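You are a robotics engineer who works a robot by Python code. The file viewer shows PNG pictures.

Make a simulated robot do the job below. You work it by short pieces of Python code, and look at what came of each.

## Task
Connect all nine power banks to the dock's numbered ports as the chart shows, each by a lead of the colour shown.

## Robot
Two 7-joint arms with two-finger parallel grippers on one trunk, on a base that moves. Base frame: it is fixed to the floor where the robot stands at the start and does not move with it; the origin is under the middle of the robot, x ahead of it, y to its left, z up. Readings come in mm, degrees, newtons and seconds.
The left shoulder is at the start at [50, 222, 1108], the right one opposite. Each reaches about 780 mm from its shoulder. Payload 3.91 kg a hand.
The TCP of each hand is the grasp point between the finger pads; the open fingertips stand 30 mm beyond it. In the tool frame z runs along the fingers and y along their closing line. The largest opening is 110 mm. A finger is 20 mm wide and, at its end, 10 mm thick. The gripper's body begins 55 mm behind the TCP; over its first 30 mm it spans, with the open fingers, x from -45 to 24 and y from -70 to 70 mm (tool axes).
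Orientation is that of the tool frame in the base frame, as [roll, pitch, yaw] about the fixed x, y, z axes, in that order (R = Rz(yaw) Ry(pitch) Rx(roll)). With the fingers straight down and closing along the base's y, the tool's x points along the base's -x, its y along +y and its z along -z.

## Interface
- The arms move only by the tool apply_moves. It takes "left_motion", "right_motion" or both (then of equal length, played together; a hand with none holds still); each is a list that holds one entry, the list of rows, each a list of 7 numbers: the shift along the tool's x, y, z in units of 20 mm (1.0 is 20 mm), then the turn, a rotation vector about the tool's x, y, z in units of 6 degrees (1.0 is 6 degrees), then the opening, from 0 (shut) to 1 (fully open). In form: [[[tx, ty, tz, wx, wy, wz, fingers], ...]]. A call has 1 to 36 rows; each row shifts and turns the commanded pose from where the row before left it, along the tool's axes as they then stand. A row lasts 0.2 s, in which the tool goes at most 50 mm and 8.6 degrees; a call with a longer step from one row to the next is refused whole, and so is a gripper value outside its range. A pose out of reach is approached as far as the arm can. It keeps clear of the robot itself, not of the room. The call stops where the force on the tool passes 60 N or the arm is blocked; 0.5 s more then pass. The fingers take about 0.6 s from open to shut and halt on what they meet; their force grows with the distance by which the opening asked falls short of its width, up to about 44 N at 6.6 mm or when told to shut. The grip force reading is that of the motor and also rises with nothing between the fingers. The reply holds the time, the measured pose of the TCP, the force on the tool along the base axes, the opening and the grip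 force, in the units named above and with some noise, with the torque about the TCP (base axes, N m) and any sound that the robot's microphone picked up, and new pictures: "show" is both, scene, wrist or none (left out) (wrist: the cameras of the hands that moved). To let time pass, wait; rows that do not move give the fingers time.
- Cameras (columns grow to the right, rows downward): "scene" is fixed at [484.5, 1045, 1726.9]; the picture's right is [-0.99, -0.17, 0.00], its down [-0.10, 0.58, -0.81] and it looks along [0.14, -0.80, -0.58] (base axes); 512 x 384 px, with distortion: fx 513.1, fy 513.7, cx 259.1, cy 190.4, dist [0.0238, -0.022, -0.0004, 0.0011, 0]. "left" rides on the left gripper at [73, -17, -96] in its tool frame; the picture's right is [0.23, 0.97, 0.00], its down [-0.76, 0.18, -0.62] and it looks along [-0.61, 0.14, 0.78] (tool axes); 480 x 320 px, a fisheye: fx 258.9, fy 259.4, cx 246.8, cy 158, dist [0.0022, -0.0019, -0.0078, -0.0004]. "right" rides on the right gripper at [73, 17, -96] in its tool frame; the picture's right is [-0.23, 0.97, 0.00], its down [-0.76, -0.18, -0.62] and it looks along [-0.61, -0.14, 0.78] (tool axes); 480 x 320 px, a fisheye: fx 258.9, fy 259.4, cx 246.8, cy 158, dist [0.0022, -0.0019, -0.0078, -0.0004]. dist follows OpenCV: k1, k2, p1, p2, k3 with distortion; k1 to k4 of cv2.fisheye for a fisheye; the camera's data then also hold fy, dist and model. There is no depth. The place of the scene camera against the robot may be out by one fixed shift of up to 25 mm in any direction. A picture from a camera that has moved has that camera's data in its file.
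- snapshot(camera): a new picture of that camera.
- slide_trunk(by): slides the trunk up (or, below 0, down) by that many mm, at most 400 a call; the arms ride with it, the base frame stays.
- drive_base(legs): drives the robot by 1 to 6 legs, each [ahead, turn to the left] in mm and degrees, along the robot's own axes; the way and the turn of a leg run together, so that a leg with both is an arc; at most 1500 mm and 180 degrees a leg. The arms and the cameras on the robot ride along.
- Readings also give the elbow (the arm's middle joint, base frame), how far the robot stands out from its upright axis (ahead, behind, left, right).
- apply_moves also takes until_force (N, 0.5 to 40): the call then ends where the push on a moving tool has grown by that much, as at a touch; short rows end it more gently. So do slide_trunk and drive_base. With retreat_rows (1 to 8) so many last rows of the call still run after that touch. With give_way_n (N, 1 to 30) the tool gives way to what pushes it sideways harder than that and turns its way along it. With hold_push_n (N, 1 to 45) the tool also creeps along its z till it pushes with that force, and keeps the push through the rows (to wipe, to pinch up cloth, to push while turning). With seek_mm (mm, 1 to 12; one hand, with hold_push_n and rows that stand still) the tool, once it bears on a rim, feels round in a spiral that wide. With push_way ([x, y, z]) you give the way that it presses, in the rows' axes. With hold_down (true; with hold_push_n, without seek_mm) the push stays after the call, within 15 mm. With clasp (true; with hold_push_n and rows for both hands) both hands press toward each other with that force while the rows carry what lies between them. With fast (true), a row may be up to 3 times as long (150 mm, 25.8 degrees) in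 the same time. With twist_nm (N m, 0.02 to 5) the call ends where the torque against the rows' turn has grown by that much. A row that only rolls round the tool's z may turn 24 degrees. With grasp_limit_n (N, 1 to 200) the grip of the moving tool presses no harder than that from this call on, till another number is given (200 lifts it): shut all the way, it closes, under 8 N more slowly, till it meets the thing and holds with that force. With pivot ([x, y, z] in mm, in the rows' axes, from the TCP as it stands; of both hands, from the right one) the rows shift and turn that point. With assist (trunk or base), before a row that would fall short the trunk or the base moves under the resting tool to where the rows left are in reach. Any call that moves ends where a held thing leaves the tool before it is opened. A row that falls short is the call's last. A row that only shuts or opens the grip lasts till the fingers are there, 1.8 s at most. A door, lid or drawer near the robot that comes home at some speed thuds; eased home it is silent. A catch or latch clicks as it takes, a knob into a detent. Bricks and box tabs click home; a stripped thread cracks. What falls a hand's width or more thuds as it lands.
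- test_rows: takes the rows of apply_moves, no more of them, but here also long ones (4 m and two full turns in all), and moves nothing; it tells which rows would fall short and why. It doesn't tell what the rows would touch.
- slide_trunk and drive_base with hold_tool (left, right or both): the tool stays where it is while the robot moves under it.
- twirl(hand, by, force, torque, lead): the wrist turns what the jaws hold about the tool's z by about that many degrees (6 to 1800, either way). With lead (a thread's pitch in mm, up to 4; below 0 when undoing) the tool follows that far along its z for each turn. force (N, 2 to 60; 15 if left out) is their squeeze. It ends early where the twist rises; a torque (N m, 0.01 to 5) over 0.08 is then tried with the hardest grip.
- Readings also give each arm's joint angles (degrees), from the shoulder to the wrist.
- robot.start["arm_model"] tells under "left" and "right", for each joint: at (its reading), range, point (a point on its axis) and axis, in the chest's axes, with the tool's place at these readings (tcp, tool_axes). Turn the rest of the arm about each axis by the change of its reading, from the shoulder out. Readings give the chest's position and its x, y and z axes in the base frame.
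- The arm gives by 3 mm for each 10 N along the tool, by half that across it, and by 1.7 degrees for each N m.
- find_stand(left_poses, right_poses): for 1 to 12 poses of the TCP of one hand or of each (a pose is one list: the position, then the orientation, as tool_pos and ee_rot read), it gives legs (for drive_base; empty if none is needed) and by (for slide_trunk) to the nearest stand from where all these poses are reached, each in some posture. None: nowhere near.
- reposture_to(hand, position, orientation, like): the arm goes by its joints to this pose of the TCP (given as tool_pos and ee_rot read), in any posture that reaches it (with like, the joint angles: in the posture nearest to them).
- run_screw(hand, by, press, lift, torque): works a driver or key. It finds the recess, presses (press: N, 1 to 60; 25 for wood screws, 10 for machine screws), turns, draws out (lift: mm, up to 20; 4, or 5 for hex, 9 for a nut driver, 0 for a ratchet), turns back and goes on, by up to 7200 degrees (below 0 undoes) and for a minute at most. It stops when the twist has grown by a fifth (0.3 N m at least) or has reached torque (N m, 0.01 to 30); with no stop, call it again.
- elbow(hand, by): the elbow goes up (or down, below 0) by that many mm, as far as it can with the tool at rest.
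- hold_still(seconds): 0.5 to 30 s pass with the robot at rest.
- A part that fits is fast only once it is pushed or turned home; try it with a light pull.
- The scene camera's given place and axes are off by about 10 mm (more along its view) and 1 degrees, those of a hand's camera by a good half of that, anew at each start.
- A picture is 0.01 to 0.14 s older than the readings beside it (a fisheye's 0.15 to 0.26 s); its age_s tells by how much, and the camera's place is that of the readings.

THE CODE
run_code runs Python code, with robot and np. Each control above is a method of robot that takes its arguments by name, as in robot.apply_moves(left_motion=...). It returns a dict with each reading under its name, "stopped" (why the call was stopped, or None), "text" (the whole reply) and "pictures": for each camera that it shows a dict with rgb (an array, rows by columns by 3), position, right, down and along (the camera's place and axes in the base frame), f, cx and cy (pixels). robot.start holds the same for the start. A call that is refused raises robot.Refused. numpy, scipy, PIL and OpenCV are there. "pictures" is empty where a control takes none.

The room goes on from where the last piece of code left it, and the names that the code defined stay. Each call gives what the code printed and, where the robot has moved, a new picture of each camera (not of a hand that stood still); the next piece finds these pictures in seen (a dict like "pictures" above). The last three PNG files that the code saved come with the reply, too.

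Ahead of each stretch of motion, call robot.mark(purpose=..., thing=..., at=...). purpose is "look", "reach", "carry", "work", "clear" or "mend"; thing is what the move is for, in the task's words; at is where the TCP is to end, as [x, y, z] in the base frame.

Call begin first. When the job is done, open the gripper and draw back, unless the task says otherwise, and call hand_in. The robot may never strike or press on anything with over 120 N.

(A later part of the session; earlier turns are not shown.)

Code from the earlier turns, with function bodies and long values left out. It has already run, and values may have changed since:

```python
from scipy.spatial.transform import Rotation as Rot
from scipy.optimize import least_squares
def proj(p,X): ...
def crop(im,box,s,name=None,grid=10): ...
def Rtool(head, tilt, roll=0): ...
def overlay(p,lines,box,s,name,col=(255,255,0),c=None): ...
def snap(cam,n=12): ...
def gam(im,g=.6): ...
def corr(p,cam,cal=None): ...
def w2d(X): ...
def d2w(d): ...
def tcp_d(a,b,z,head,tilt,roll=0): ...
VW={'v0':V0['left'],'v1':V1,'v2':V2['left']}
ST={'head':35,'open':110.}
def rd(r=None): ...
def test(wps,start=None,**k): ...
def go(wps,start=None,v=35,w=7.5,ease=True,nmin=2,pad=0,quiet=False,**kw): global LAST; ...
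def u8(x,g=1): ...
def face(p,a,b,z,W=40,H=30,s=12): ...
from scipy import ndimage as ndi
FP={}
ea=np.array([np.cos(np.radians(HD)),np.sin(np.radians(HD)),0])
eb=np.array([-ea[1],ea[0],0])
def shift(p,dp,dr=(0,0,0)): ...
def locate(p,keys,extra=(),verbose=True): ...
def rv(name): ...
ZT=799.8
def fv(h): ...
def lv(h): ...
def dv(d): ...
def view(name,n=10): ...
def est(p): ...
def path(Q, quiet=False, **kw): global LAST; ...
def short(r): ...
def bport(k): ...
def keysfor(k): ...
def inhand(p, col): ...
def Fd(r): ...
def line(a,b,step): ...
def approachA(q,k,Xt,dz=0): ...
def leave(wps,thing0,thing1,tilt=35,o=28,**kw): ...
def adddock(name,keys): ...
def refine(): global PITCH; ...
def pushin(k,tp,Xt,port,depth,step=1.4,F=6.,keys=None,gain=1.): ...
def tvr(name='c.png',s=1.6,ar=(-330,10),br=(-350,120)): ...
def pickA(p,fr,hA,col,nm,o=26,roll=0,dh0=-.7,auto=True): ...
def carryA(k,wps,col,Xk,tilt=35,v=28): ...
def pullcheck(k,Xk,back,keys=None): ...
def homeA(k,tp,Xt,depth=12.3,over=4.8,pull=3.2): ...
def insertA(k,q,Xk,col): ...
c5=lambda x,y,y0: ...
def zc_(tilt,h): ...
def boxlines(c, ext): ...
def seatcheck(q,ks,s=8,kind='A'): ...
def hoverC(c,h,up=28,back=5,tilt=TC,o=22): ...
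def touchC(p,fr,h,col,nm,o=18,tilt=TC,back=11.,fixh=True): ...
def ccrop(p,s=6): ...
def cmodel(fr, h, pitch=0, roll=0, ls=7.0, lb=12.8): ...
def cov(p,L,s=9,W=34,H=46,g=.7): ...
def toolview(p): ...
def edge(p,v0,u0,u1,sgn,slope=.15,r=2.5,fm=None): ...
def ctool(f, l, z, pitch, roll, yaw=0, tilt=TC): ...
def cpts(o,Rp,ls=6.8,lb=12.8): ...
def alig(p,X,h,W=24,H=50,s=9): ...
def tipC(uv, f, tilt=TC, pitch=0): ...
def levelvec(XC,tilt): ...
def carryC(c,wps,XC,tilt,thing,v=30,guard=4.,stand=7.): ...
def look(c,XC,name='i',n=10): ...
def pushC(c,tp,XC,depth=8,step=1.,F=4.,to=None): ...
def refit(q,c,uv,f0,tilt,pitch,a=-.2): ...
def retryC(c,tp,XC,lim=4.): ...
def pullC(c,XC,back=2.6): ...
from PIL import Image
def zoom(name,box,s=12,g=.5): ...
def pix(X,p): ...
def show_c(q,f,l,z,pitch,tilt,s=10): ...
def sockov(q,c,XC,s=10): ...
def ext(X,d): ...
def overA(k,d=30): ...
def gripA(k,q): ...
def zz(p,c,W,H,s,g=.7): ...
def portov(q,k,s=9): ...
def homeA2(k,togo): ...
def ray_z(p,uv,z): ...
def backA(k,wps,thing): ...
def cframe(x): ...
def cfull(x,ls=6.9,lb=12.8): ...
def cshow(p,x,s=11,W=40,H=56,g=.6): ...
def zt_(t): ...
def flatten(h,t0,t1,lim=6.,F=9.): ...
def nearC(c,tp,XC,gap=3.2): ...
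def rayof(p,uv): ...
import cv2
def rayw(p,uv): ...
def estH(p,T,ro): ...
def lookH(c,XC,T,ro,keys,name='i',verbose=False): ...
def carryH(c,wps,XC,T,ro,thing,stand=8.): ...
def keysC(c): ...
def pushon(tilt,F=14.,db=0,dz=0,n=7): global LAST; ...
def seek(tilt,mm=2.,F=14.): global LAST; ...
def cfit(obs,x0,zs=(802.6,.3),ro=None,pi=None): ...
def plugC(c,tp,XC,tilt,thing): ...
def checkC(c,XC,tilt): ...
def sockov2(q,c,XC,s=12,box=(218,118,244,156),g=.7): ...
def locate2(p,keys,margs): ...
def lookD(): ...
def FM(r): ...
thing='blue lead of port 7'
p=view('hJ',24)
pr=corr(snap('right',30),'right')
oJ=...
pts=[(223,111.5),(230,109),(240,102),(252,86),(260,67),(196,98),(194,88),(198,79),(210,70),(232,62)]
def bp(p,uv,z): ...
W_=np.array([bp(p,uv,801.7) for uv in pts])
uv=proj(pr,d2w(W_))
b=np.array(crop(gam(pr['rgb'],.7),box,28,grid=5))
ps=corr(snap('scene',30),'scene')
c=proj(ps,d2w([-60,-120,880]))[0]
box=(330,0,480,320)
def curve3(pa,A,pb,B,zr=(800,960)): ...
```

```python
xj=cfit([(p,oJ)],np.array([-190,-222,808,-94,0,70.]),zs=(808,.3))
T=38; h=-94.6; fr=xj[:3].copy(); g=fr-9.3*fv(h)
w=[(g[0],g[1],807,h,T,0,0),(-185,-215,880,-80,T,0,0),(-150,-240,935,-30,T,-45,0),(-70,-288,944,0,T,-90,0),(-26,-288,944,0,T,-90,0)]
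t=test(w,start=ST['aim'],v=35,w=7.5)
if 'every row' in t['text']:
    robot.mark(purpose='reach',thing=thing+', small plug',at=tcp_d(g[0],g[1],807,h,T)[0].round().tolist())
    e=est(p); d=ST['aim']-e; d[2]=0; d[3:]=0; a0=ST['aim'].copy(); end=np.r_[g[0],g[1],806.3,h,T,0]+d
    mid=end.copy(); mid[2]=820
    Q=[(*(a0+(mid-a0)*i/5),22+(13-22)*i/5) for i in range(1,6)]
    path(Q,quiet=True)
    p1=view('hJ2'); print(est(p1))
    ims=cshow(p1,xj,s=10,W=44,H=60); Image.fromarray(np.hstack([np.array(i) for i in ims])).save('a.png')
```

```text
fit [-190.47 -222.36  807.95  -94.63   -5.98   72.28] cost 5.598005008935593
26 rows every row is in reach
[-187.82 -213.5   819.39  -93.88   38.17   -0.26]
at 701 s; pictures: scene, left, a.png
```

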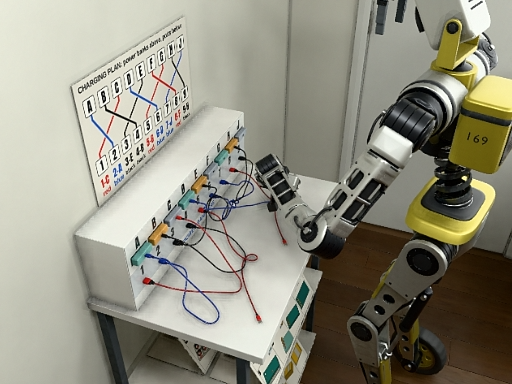

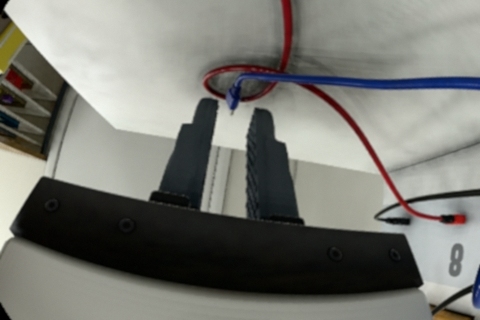

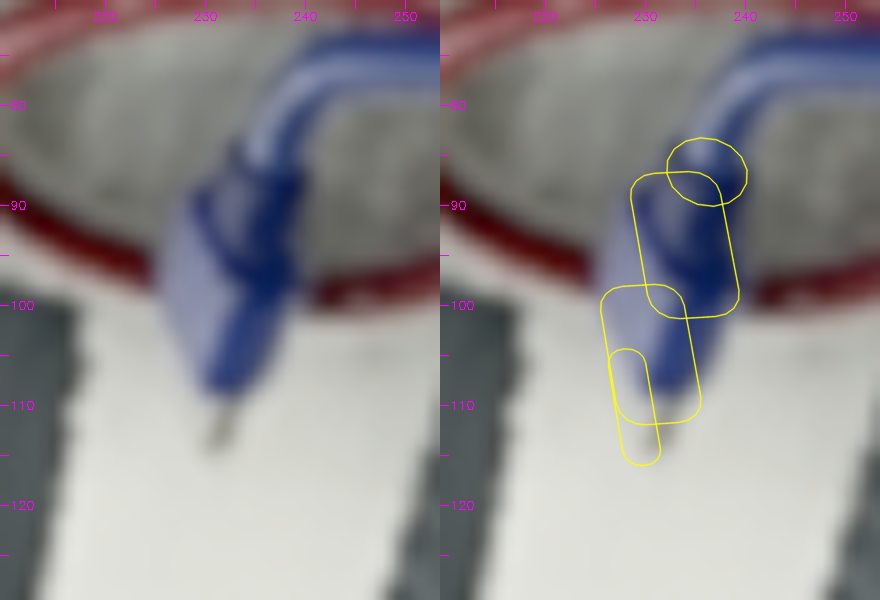

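```python
oJ=[((6.9,3.9,0),(211.8,124)),((0,4.7,0),(215.5,114.6)),((-12.8,4.7,0),(220.3,99.3)),((-20.3,0,0),(221.7,86.5)),((-12.8,-3.9,1.8),(215,94))]
oJ2=[((6.9,3.9,0),(231.2,114.2)),((0,4.7,0),(232.5,109.2)),((-12.8,4.7,0),(236.6,100.)),((-20.3,0,0),(236,86)),((-12.8,-3.7,2.3),(228.7,88.7)),((0,-3.7,2.3),(225.4,98.3))]
xj=cfit([(p1,oJ2),(p,oJ)],xj,zs=(807.5,1.5))
e=est(p1); print('ahead',(xj[:3]-e[:3])@fv(e[3]),'left',(xj[:3]-e[:3])@lv(e[3]),'z',xj[2]-e[2])
ims=cshow(p1,xj,s=12,W=36,H=50)+cshow(p,xj,s=12,W=36,H=50)[1:]; Image.fromarray(np.hstack([np.array(i) for i in ims])).save('a.png')
```

```text
fit [-190.58 -223.53  806.34  -95.     -4.28   66.22   -0.14    0.09   -0.27] cost 8.528065033283
ahead 10.19452695998434 left -2.0748287811143316 z -13.044897228300442
at 701 s; pictures: a.png
```

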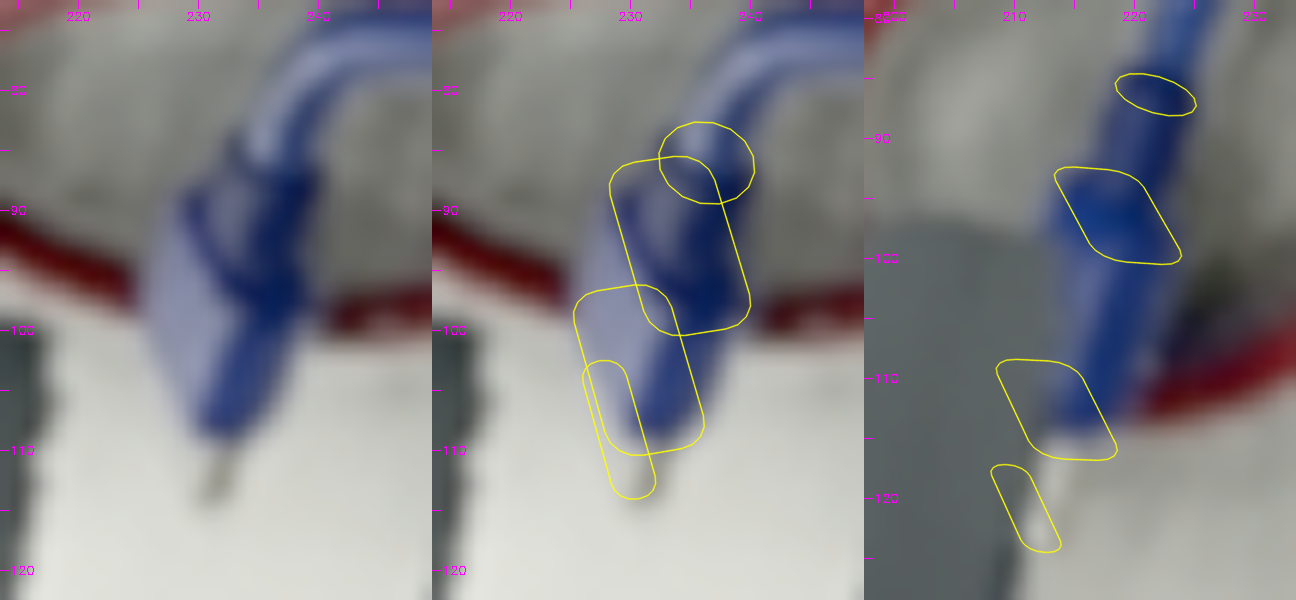

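```python
a0=ST['aim'].copy(); end=a0.copy(); end[:3]+=-2.0*lv(h)+1.0*fv(h); end[3]-=.8
zc=ZT+.4+9.6*np.sin(np.radians(T)); print(zc,a0)
Q=[(*end[:2],817.5,*end[3:],11.3),(*end[:2],813.5,*end[3:],11.3),(*end[:2],810.5,*end[3:],11.3)]+[(*end[:2],z_,*end[3:],11.3) for z_ in np.arange(809.4,803,-1.1)]
r=path(Q,until_force=4.)
if r['stopped']: ST['aim'][2]=rd()[2]
p2=view('tJ2'); e=est(p2); print(e); print('ahead',(xj[:3]-e[:3])@fv(e[3]),'left',(xj[:3]-e[:3])@lv(e[3]),'z',xj[2]-e[2])
ims=cshow(p2,xj,s=10,W=60,H=70); Image.fromarray(np.hstack([np.array(i) for i in ims])).save('a.png')
```

```text
806.1103501631262 [-189.25 -212.63  820.    -94.6    38.      0.  ]
t 702.6 read [-191.23 -214.82  809.29  -94.65   38.1    -0.16] F [0.17 0.14 1.7 ] w 11.8 0.0 q [ 16  36 -34 100  68 -67 -51] ['stopped in row 7 (left hand): the force on the tool changed by as much as was asked; the c']
[-191.42 -215.36  808.95  -94.58   38.14   -0.15]
ahead 8.075924213328749 left 1.4883936203634136 z -2.6103082924624914
at 703 s; pictures: scene, left, a.png
```

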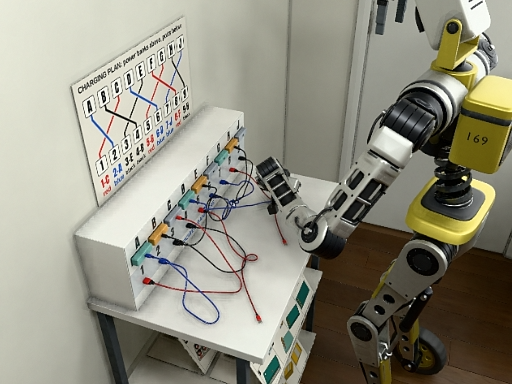

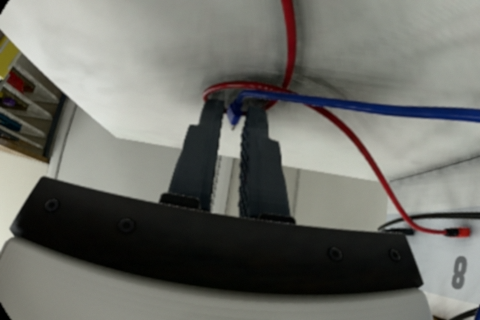

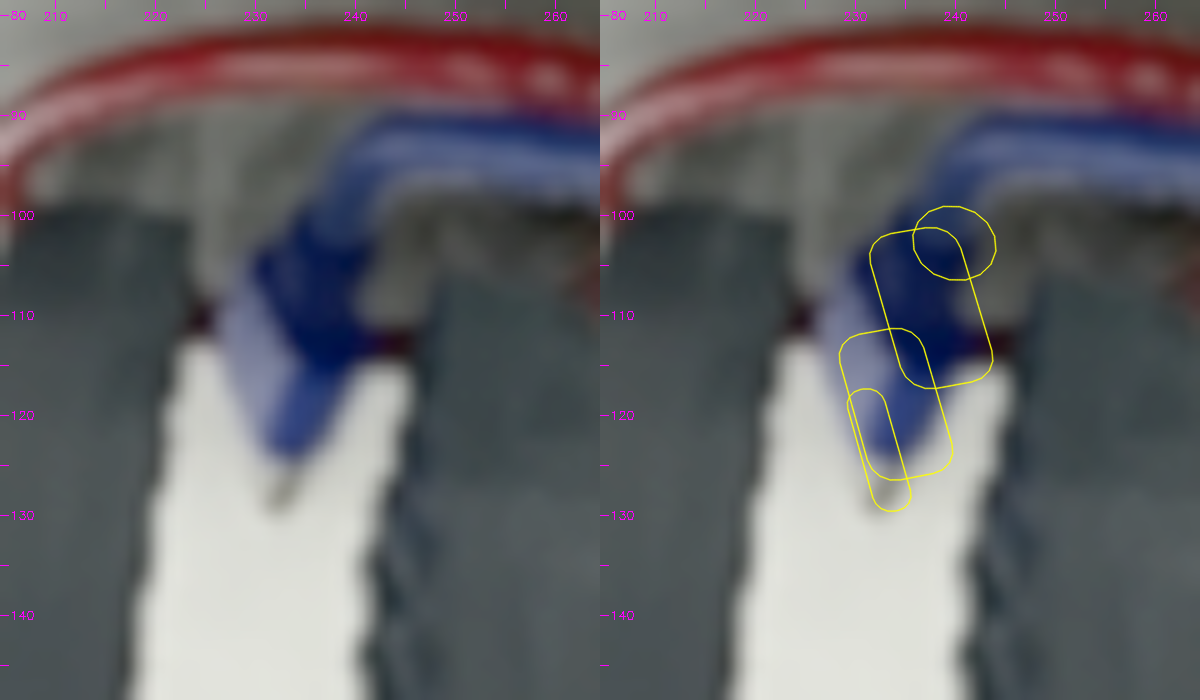

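```python
a0=ST['aim'].copy(); m=a0.copy(); m[:3]+=.8*lv(h)-1.0*fv(h)+[0,0,.9]
Q=[(*m,11.3),(*m,8.2),(*m,8.2)]+[(*m[:2],z_,*m[3:],8.2) for z_ in np.arange(m[2]-1.1,803.5,-1.1)]
r=path(Q,until_force=4.)
if r['stopped']: ST['aim'][2]=rd()[2]
p2=view('tJ3'); e=est(p2); print(e); print('ahead',(xj[:3]-e[:3])@fv(e[3]),'left',(xj[:3]-e[:3])@lv(e[3]),'z',xj[2]-e[2])
ims=cshow(p2,xj,s=10,W=60,H=70); Image.fromarray(np.hstack([np.array(i) for i in ims])).save('a.png')
```

```text
t 705.0 read [-189.39 -211.75  805.89  -94.71   38.1    -0.24] F [ 0.2   0.04 -0.2 ] w 7.3 0.5 q [ 16  36 -34 100  68 -67 -51] ['stopped in row 9 (left hand): the force on the tool changed by as much as was asked; the c']
[-190.09 -213.41  806.18  -94.63   38.14   -0.22]
ahead 10.123536290030179 left 0.32543683084604585 z 0.15907469033095367
at 705 s; pictures: scene, left, a.png
```

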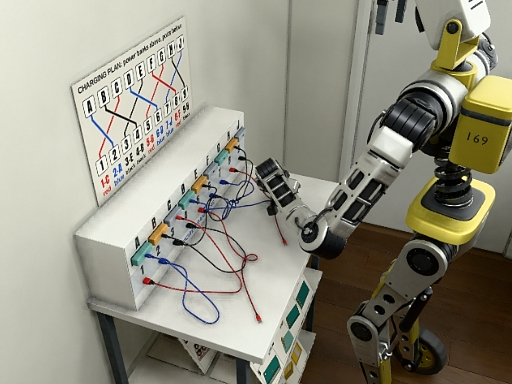

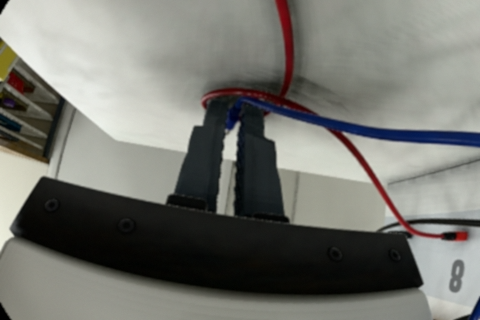

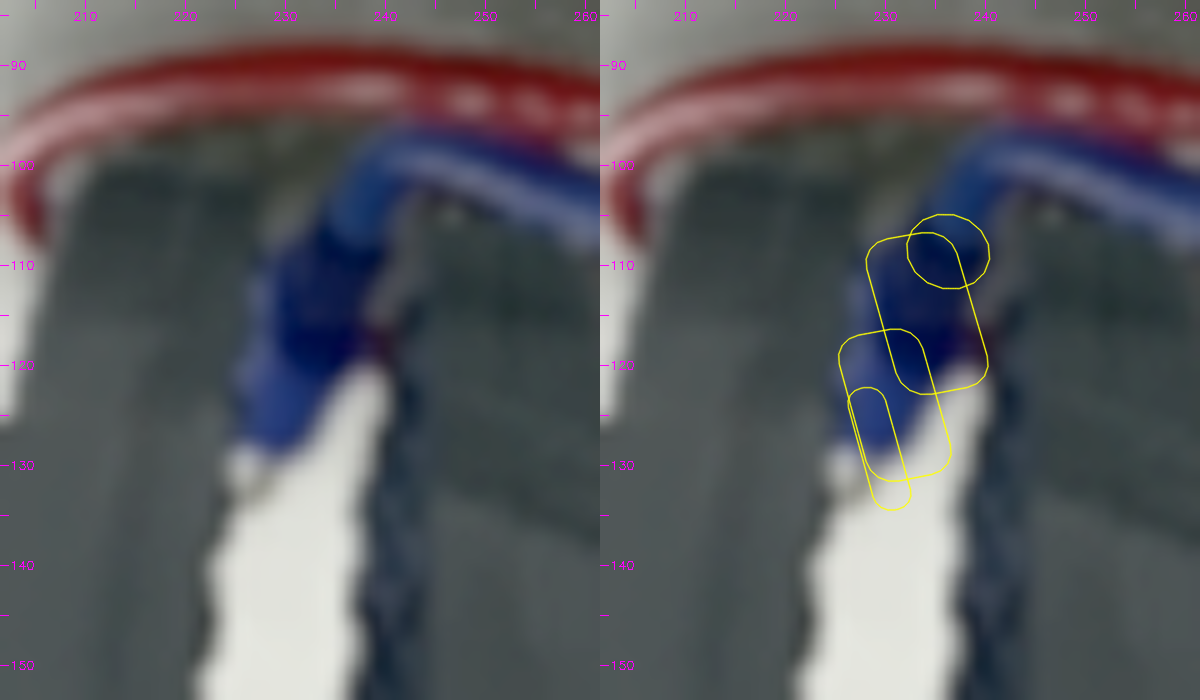

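```python
m=ST['aim'].copy(); m[2]+=.3
r=path([(*m,4),(*m,0),(*m,0)])
q=view('gJ2',16); print(est(q))
def edgeov(q,f,z,pitch,tilt,roll=90,s=14):
    o,Rp=ctool(f,0,z,pitch,roll,0,tilt); X=q['P']+q['R']@o; Rw=q['R']@Rp
    W=lambda *v:X+Rw@np.array(v,float); L=[]
    for x0,w,hh in [(6.9,4.15,1.2),(0,4.4,2.3),(-12.8,4.8,2.6),(-20.3,2.2,2.2)]:
        c=[W(x0,w,hh),W(x0,w,-hh),W(x0,-w,-hh),W(x0,-w,hh)]; L+=[(c[i],c[(i+1)%4]) for i in range(4)]
    print({k:proj(q,W(*v))[0].round(1).tolist() for k,v in dict(tip=(6.9,4.0,0),front=(0,4.4,0),rear=(-12.8,4.7,0),rel=(-20.3,0,0)).items()})
    box=(216,94,248,142); im=crop(gam(q['rgb'],.55),box,s,grid=5); a=np.array(im).copy()
    return [a,np.array(overlay(q,L,np.array(box),s,None,c=im))]
Image.fromarray(np.hstack(edgeov(q,10.1,-.6,-4,38.1))).save('a.png')
Image.fromarray(np.hstack(edgeov(rv('gD'),10.6,.3,-1.5,27.2))).save('b.png')
```

```text
t 705.7 read [-189.41 -211.65  805.89  -94.71   38.1    -0.24] F [ 0.11  0.43 -0.5 ] w 4.4 44.2 q [ 16  36 -34 100  68 -67 -51] []
[-190.06 -213.36  806.19  -94.63   38.14   -0.22]
{'tip': [228.2, 133.0], 'front': [229.5, 129.4], 'rear': [232.4, 121.1], 'rel': [235.7, 107.3]}
{'tip': [227.3, 138.6], 'front': [228.8, 133.6], 'rear': [232.1, 122.6], 'rel': [235.5, 107.7]}
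at 706 s; pictures: scene, left, a.png, b.png
```

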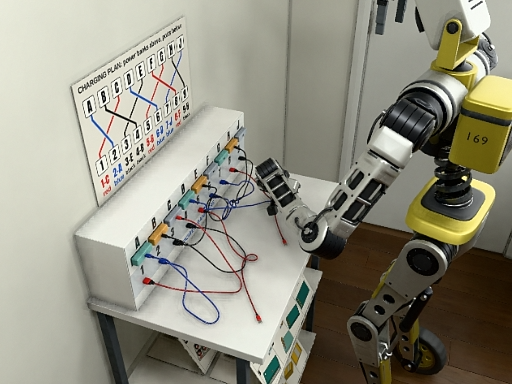

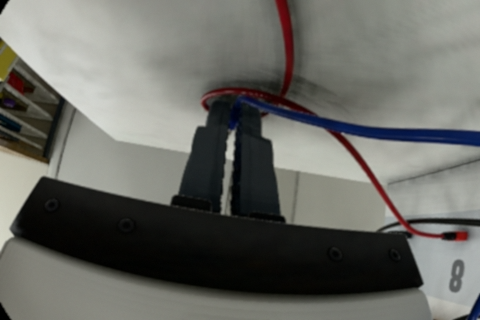

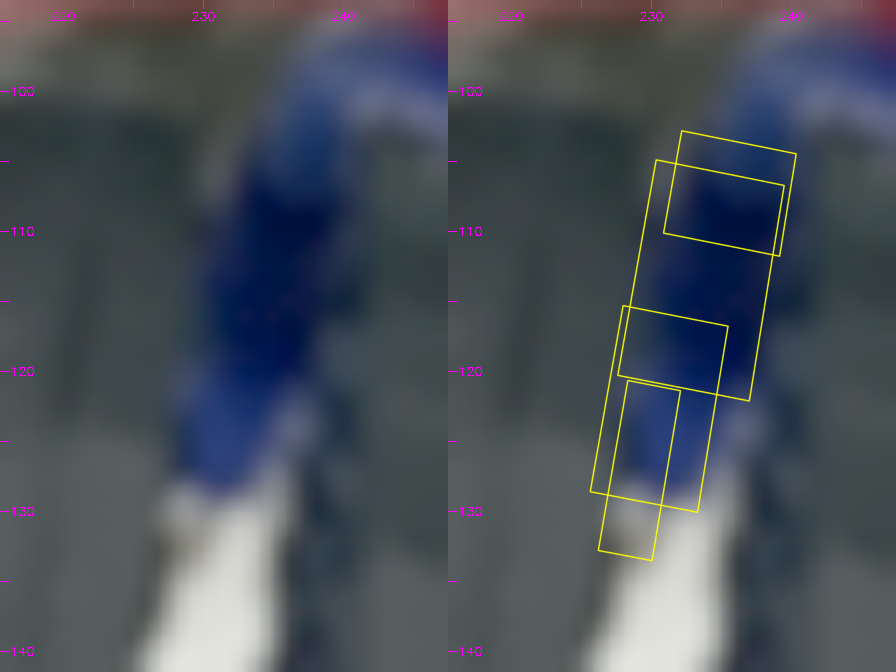

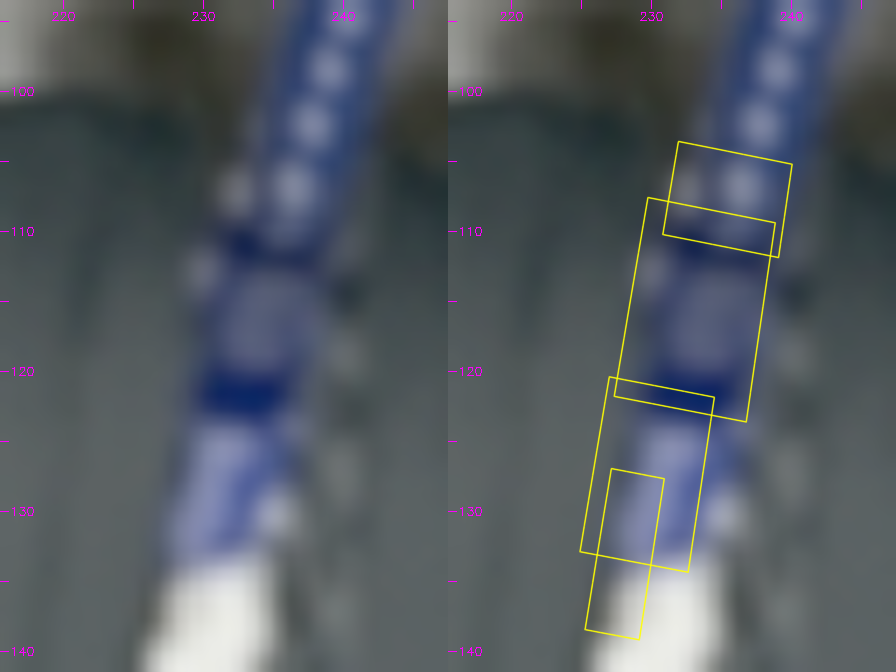

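```python
ST['aim'][:3]=rd()[:3]+[0,0,.3]
o,Rp=ctool(10.1,0,-.9,-6.2,0,0,38.1); XC=o+Rp@[6.9,0,0]; XC=ext(XC,1.0); T=32.5; ro=-90
print(XC,Rtool(0,T,ro)@(XC-[0,0,30]))
a0=ST['aim']
wps=[(a0[0]+1,a0[1]+2,835,-93,38,0,0),(-165,-215,895,-62,35,-20,0),(-125,-240,932,-25,T,-58,0)]
t=test(wps+[(-75,-280,944,0,T,ro,0),(-27,-286,944,0,T,ro,0)],start=ST['aim'],v=30,w=7.5)
if 'every row' in t['text']:
    robot.mark(purpose='carry',thing=thing+', small plug to bank J',at=tcp_d(-27,-286,944,0,T,ro)[0].round().tolist())
    r=go(wps,start=ST['aim'],v=30,w=7.5,quiet=True,until_force=3.5); short(r)
    ps=corr(snap('scene',24),'scene'); Image.fromarray(np.array(crop(gam(ps['rgb'],.8),(185,130,305,230),9,grid=0))).save('a.png')
    pr=corr(snap('right',12),'right'); Image.fromarray(zz(pr,(380,90),200,180,5)).save('b.png')
```

```text
[-13.79   0.05  41.43] [17.77 -2.23 -0.05]
22 rows every row is in reach
t 712.0 read [-124.14 -240.98  929.87  -24.06   32.09  -58.11] F [-0.11 -0.43 -0.3 ] w 4.4 43.6 q [ 10  24 -10 105  72 -64  23] []
at 712 s; pictures: scene, left, a.png, b.png
```

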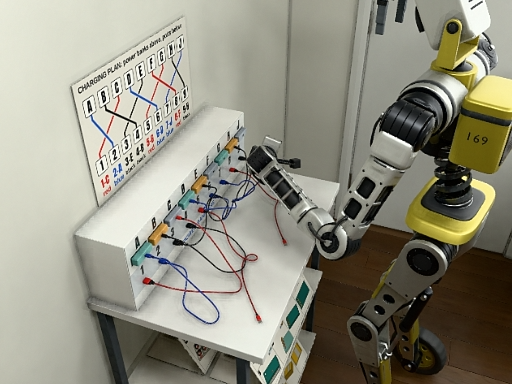

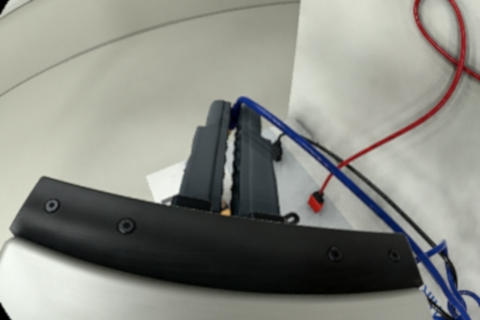

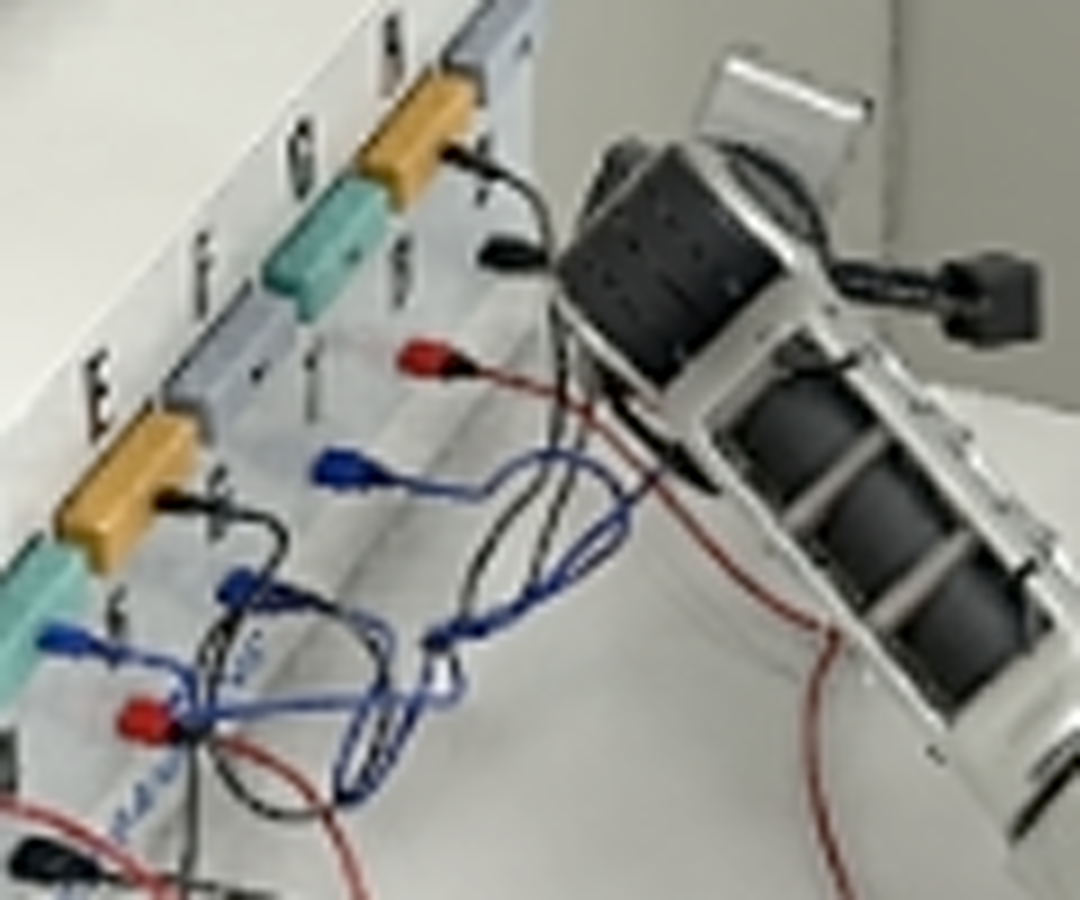

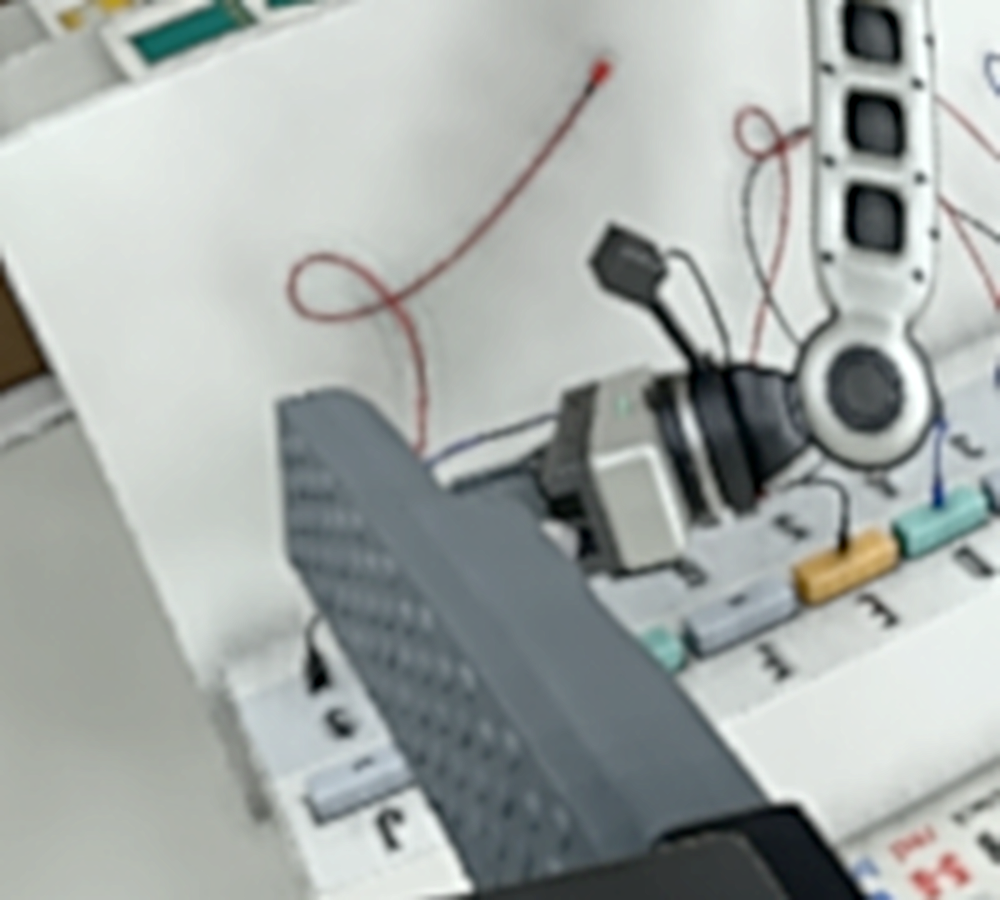

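```python
r=carryH('J',[(-92,-268,942,-8,T,-80,0)],XC,T,ro,thing,stand=9.); FM(r)
q=view('sJ2',12); print([ (k,proj(q,d2w(FP[k]))[0].round().tolist()) for k in FP if 0<proj(q,d2w(FP[k]))[0][0]<480 and 0<proj(q,d2w(FP[k]))[0][1]<220])
Image.fromarray(q['rgb']).resize((1440,960),Image.LANCZOS).save('c.png')
ps=corr(snap('scene',24),'scene'); Image.fromarray(np.array(crop(gam(ps['rgb'],.8),(185,120,305,230),9,grid=0))).save('a.png')
pr=corr(snap('right',12),'right'); Image.fromarray(zz(pr,(380,90),200,180,5)).save('b.png')
```

```text
9 rows every row is in reach
t 716.2 read [ -42.42 -285.97  945.3    33.07    0.    -89.8 ] F [-0.63  0.07  0.5 ] w 4.4 43.6 q [  9   3  -3  89  83 -39  13] []
elbow [-436.64  -10.31  924.8 ]
F [-0.63  0.07  0.5 ] M [ 0.   -0.01  0.03]
[('p9', [333.0, 162.0]), ('cJ', [228.0, 133.0]), ('n9', [295.0, 155.0]), ('lJ', [182.0, 134.0]), ('Cblue1', [457.0, 214.0])]
at 716 s; pictures: scene, left, c.png, a.png, b.png
```

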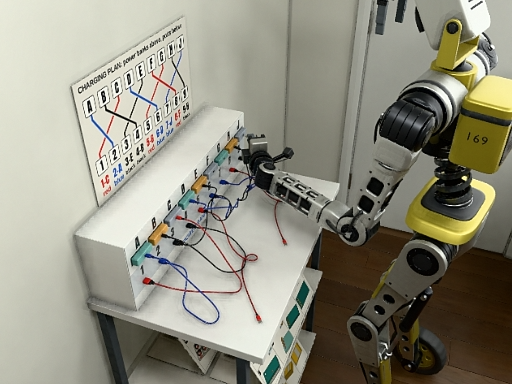

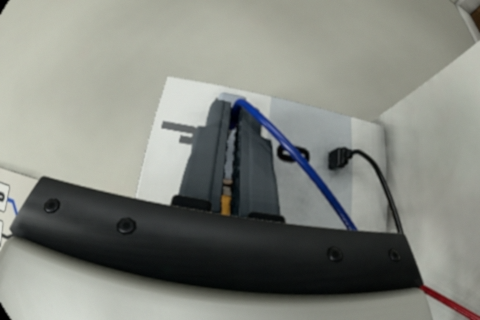

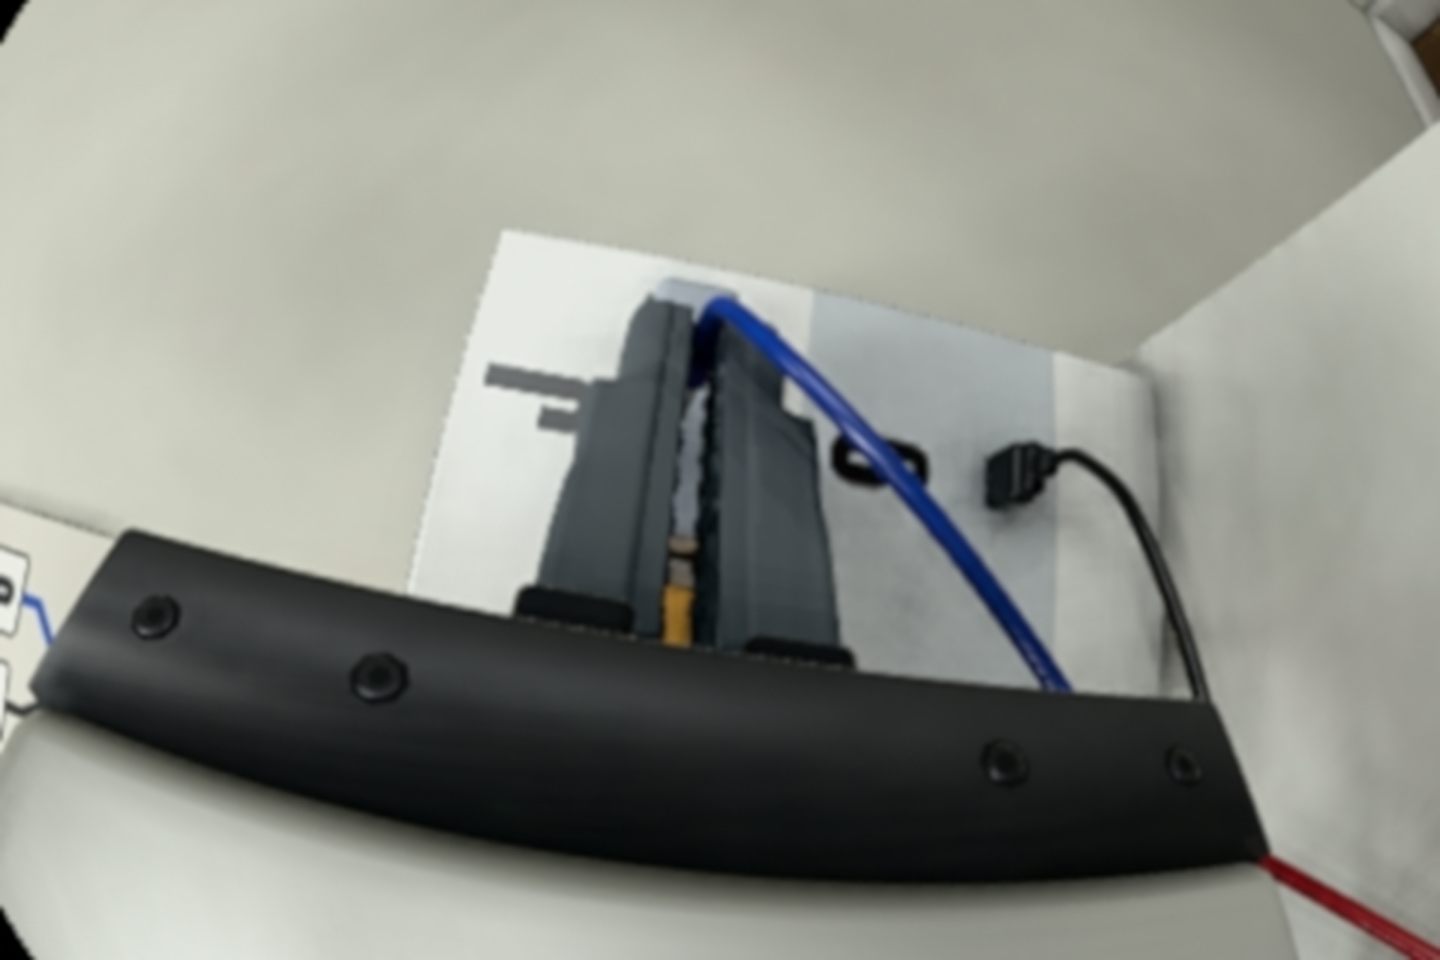

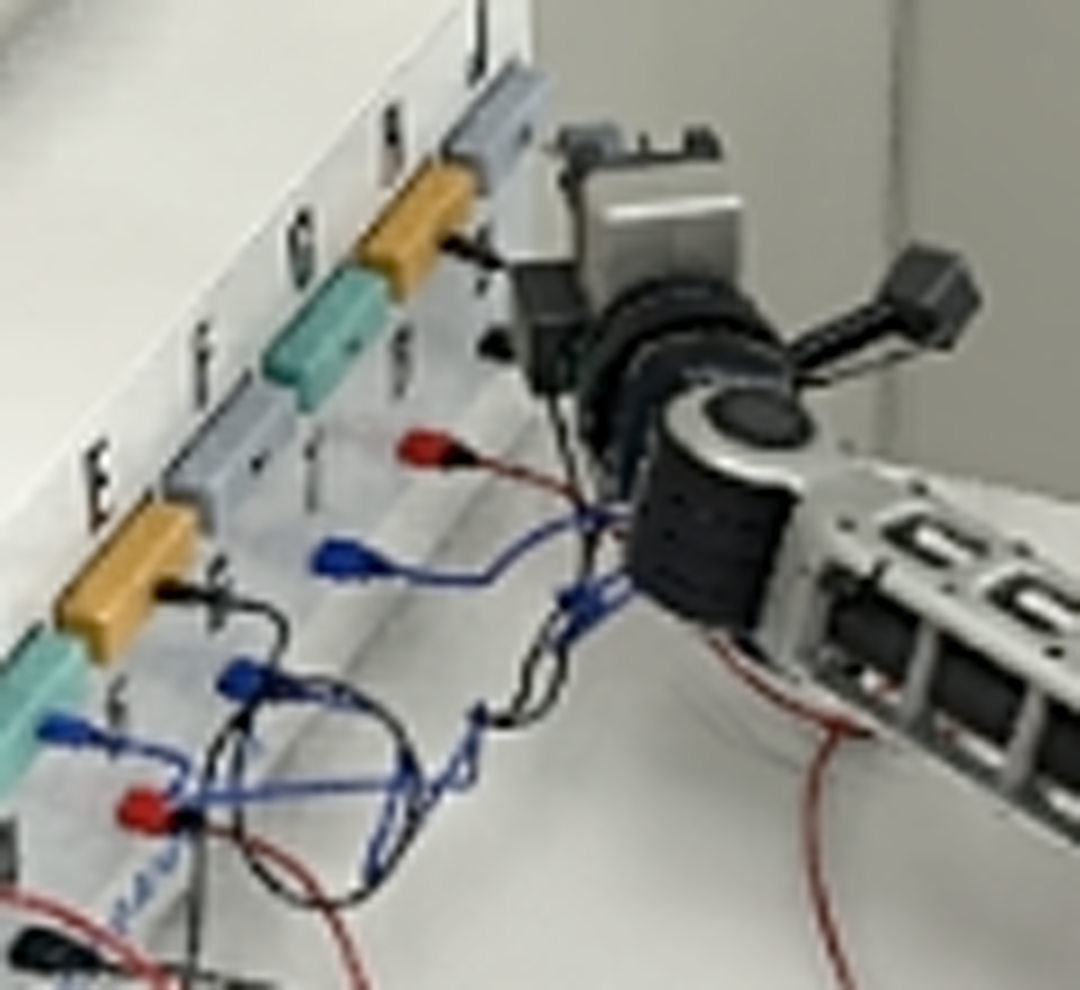

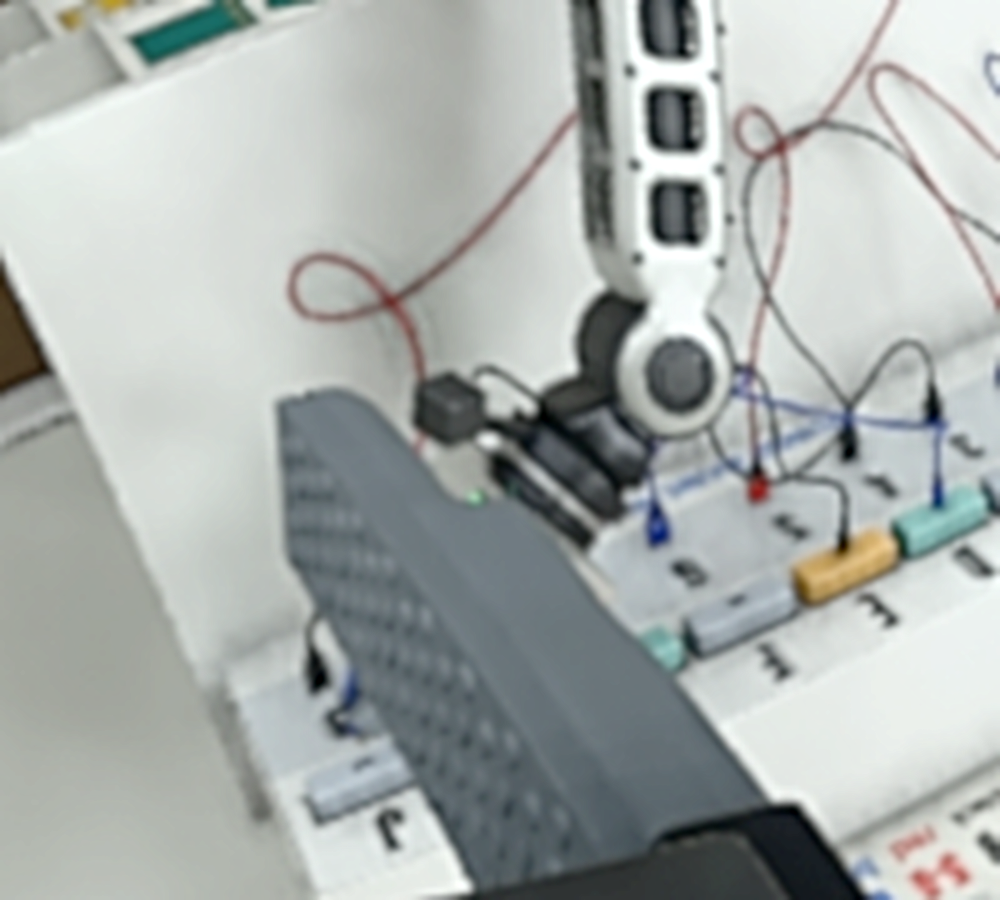

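```python
print([k for k in VW if 'J' in k])
qr=locate(rv('sJ'),keysC('J'))
def facepic(p_,s=5): return face(p_,0,-290,925,120,190,s)
A=facepic(qr)[0]; B=facepic(q)[0]
Image.fromarray(np.hstack([u8(A),u8(B)])).save('a.png')
```

```text
['hJ', 'tJ', 'gJ', 'sJ', 'hJ2', 'tJ2', 'tJ3', 'gJ2', 'sJ2']
locate ['n7', 'cG', 'n8'] dp [0.94 1.89 1.04] [ 0. -0. -0.] res [-0.11 -0.12  0.01  0.02  0.11  0.07]
at 716 s; pictures: a.png
```

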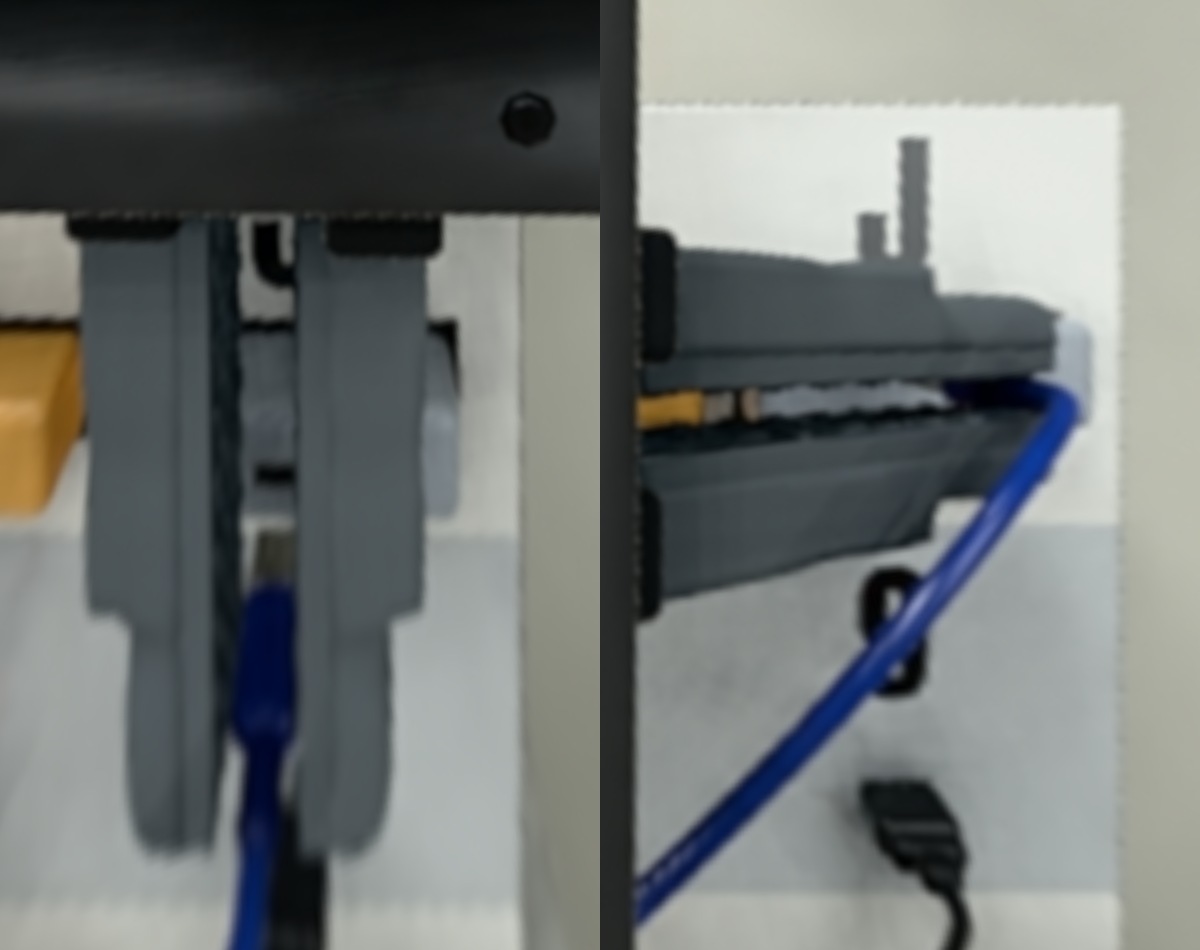

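```python
def hedge(p_,b,z,W=12,R=5,s=8):
    im=face(p_,0,b,z,W,2*R,s); g=im[0].mean(2).mean(1); v=im[2][:,0]; d=np.abs(np.gradient(ndi.gaussian_filter1d(g,3))); d[:4]=0; d[-4:]=0
    i=d.argmax(); w=np.clip(d-.5*d[i],0,None)*(np.abs(v-v[i])<2); return z-(w*v).sum()/w.sum()
def vedge(p_,b,z,H=12,R=4,s=8):
    im=face(p_,0,b,z,2*R,H,s); g=im[0].mean(2).mean(0); u=im[1][0]; d=np.abs(np.gradient(ndi.gaussian_filter1d(g,3))); d[:4]=0; d[-4:]=0
    i=d.argmax(); w=np.clip(d-.5*d[i],0,None)*(np.abs(u-u[i])<2); return b-(w*u).sum()/w.sum()
qd=locate(rv('sD'),['n2','n3','lB','lC'],verbose=False); qb=locate2(rv('sB'),['n1','lA','n2'],[6,6,6])
for nm,pp,bs in [('sD',qd,(110,175)),('sB',qb,(255,310))]:
    for b_ in bs: print(nm,b_,[round(hedge(pp,b_,z_),2) for z_ in (997,913,839.5)])
print('sJ band',[round(hedge(qr,-322,z_),2) for z_ in (913,839.5)],'edge',[round(vedge(qr,-334,z_),2) for z_ in (960,930,890,860)])
print('now',[round(hedge(q,-322,z_),2) for z_ in (999,915,841.5)],'edge',[round(vedge(q,-334,z_),2) for z_ in (985,960,930,890,860)])
print([k for k in VW if '9' in k or 'H' in k or 'blk1' in k], FP['n9'],FP['lJ'],FP['p9'])
print('9 now', vedge(q,-282,900,6,3), vedge(q,-295,887,5,3), hedge(q,-288,906,4,3), hedge(q,-289,881,4,3))
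```

```text
locate ['n1', 'lA', 'n2'] dp [-1.45  1.15 -0.5 ] [-0.06 -0.02  0.03] res [ 0.16  0.03 -0.12 -0.38 -0.02  0.22]
sD 110 [np.float64(999.01), np.float64(913.63), np.float64(839.09)]
sD 175 [np.float64(999.0), np.float64(913.58), np.float64(840.68)]
sB 255 [np.float64(998.25), np.float64(913.38), np.float64(839.24)]
sB 310 [np.float64(998.43), np.float64(913.34), np.float64(842.97)]
sJ band [np.float64(912.84), np.float64(838.41)] edge [np.float64(-333.62), np.float64(-333.66), np.float64(-333.67), np.float64(-333.82)]
now [np.float64(998.8), np.float64(915.11), np.float64(841.47)] edge [np.float64(-333.91), np.float64(-333.97), np.float64(-333.6), np.float64(-333.19), np.float64(-333.24)]
['v9', 'h9', 't9', 'g9', 's9', 'hH', 'tH', 'gH', 'sH'] [   0.2  -288.24  891.62] [   0.   -288.07  976.3 ] [   0.   -288.08  859.3 ]
9 now -282.12252214331295 -295.2086442105199 906.4710746253156 880.555204614954
at 716 s; pictures: none, as the robot has not moved
```

```python
q9=locate(rv('s9'),keysfor(9)); qH=locate(rv('sH'),keysC('H'))
for nm,pp in [('s9',q9),('sH',qH)]:
    print(nm,'9:',np.round([vedge(pp,-282,900,6,3), vedge(pp,-295,887,5,3), hedge(pp,-288,904,4,3), hedge(pp,-289,879,4,3)],2),'edge',np.round([vedge(pp,-334,z_) for z_ in (930,890,860)],2),'band',np.round([hedge(pp,-322,z_) for z_ in (913,839.5)],2))
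Image.fromarray(np.hstack([u8(facepic(q9,4)[0]),u8(facepic(qH,4)[0])])).save('a.png')
REF=[('h',-322,998.7,12,5,.4),('h',-270,998.7,12,5,.4),('h',-322,913.3,12,5,.25),('h',-322,838.9,12,5,.35),('h',-275,838.9,12,5,.35),('v',-333.7,985,12,4,.3),('v',-333.7,890,12,4,.3),('v',-333.7,860,12,4,.3)]
def locE(p_,REF,verbose=True):
    ob=[]
    for k,b_,z_,W,R,sg in REF:
        if k=='h': zz_=hedge(p_,b_,z_+1,W,R); ob.append((k,proj(p_,d2w([0,b_,zz_]))[0],z_,sg))
        else: bb=vedge(p_,b_,z_,W,R); ob.append((k,proj(p_,d2w([0,bb,z_]))[0],b_,sg))
    C0=w2d(p_['position']); D=[]
    for (k,uv,val,sg),rf in zip(ob,REF):
        s=least_squares(lambda y: proj(p_,d2w([0,y[0],y[1]]))[0]-uv,np.array(rf[1:3],float)).x; D.append(d2w([0,s[0],s[1]])-p_['position'])
    def res(x):
        qq=shift(p_,x[:3],x[3:]); C=w2d(qq['position']); dR=Rot.from_rotvec(np.radians(x[3:])).as_matrix(); out=[]
        for (k,uv,val,sg),d in zip(ob,D):
            d=dR@d; d=np.array([d@ea,d@eb,d[2]]); X=C-d*C[0]/d[0]; out.append(((X[2] if k=='h' else X[1])-val)/sg)
        return np.r_[out,x[:3]/2,x[3:]/.12]
    s=least_squares(res,np.zeros(6),loss='soft_l1',f_scale=2)
    if verbose: print('dp',np.array([s.x[:3]@ea,s.x[:3]@eb,s.x[2]]),s.x[3:],'res',res(s.x)[:len(ob)])
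    return shift(p_,s.x[:3],s.x[3:])
qq=locE(q,REF); tp=w2d(qq['P']+qq['R']@XC)-FP['cJ']; print(tp,estH(qq,T,ro))
print('9 now', vedge(qq,-282,900,6,3), vedge(qq,-295,887,5,3), hedge(qq,-288,904,4,3), hedge(qq,-289,879,4,3))
Image.fromarray(np.hstack(sockov2(qq,'J',XC,box=(218,112,244,150)))).save('b.png')
```

```text
locate ['n7', 'n8'] dp [-0.32  1.49 -1.11] [-0.02  0.01  0.  ] res [-0.03 -0.09  0.05  0.06]
locate ['n6', 'cF', 'n7', 'cG', 'n9', 'cJ'] dp [-1.2   2.27  0.14] [-0.06  0.03  0.17] res [ 0.26 -0.08  0.06 -0.03 -0.07 -0.04 -0.08 -0.02  0.07  0.08  0.    0.05]
s9 9: [-281.34 -293.83  904.53  877.76] edge [-333.17 -334.66 -334.36] band [913.59 838.72]
sH 9: [-281.54 -294.5   904.52  878.33] edge [-333.53 -333.21 -333.51] band [913.39 838.72]
dp [-2.32  1.3  -0.96] [-0.04  0.05 -0.01] res [-0.6  -0.53  1.35  0.14 -0.71 -1.33  0.69  0.37]
[-11.07   0.6   -0.26] [ -45.21 -285.32  944.28    0.11    0.14    0.6 ]
9 now -282.00644605862004 -295.15045098576184 904.8714399403785 878.5963897724556
at 716 s; pictures: a.png, b.png
```

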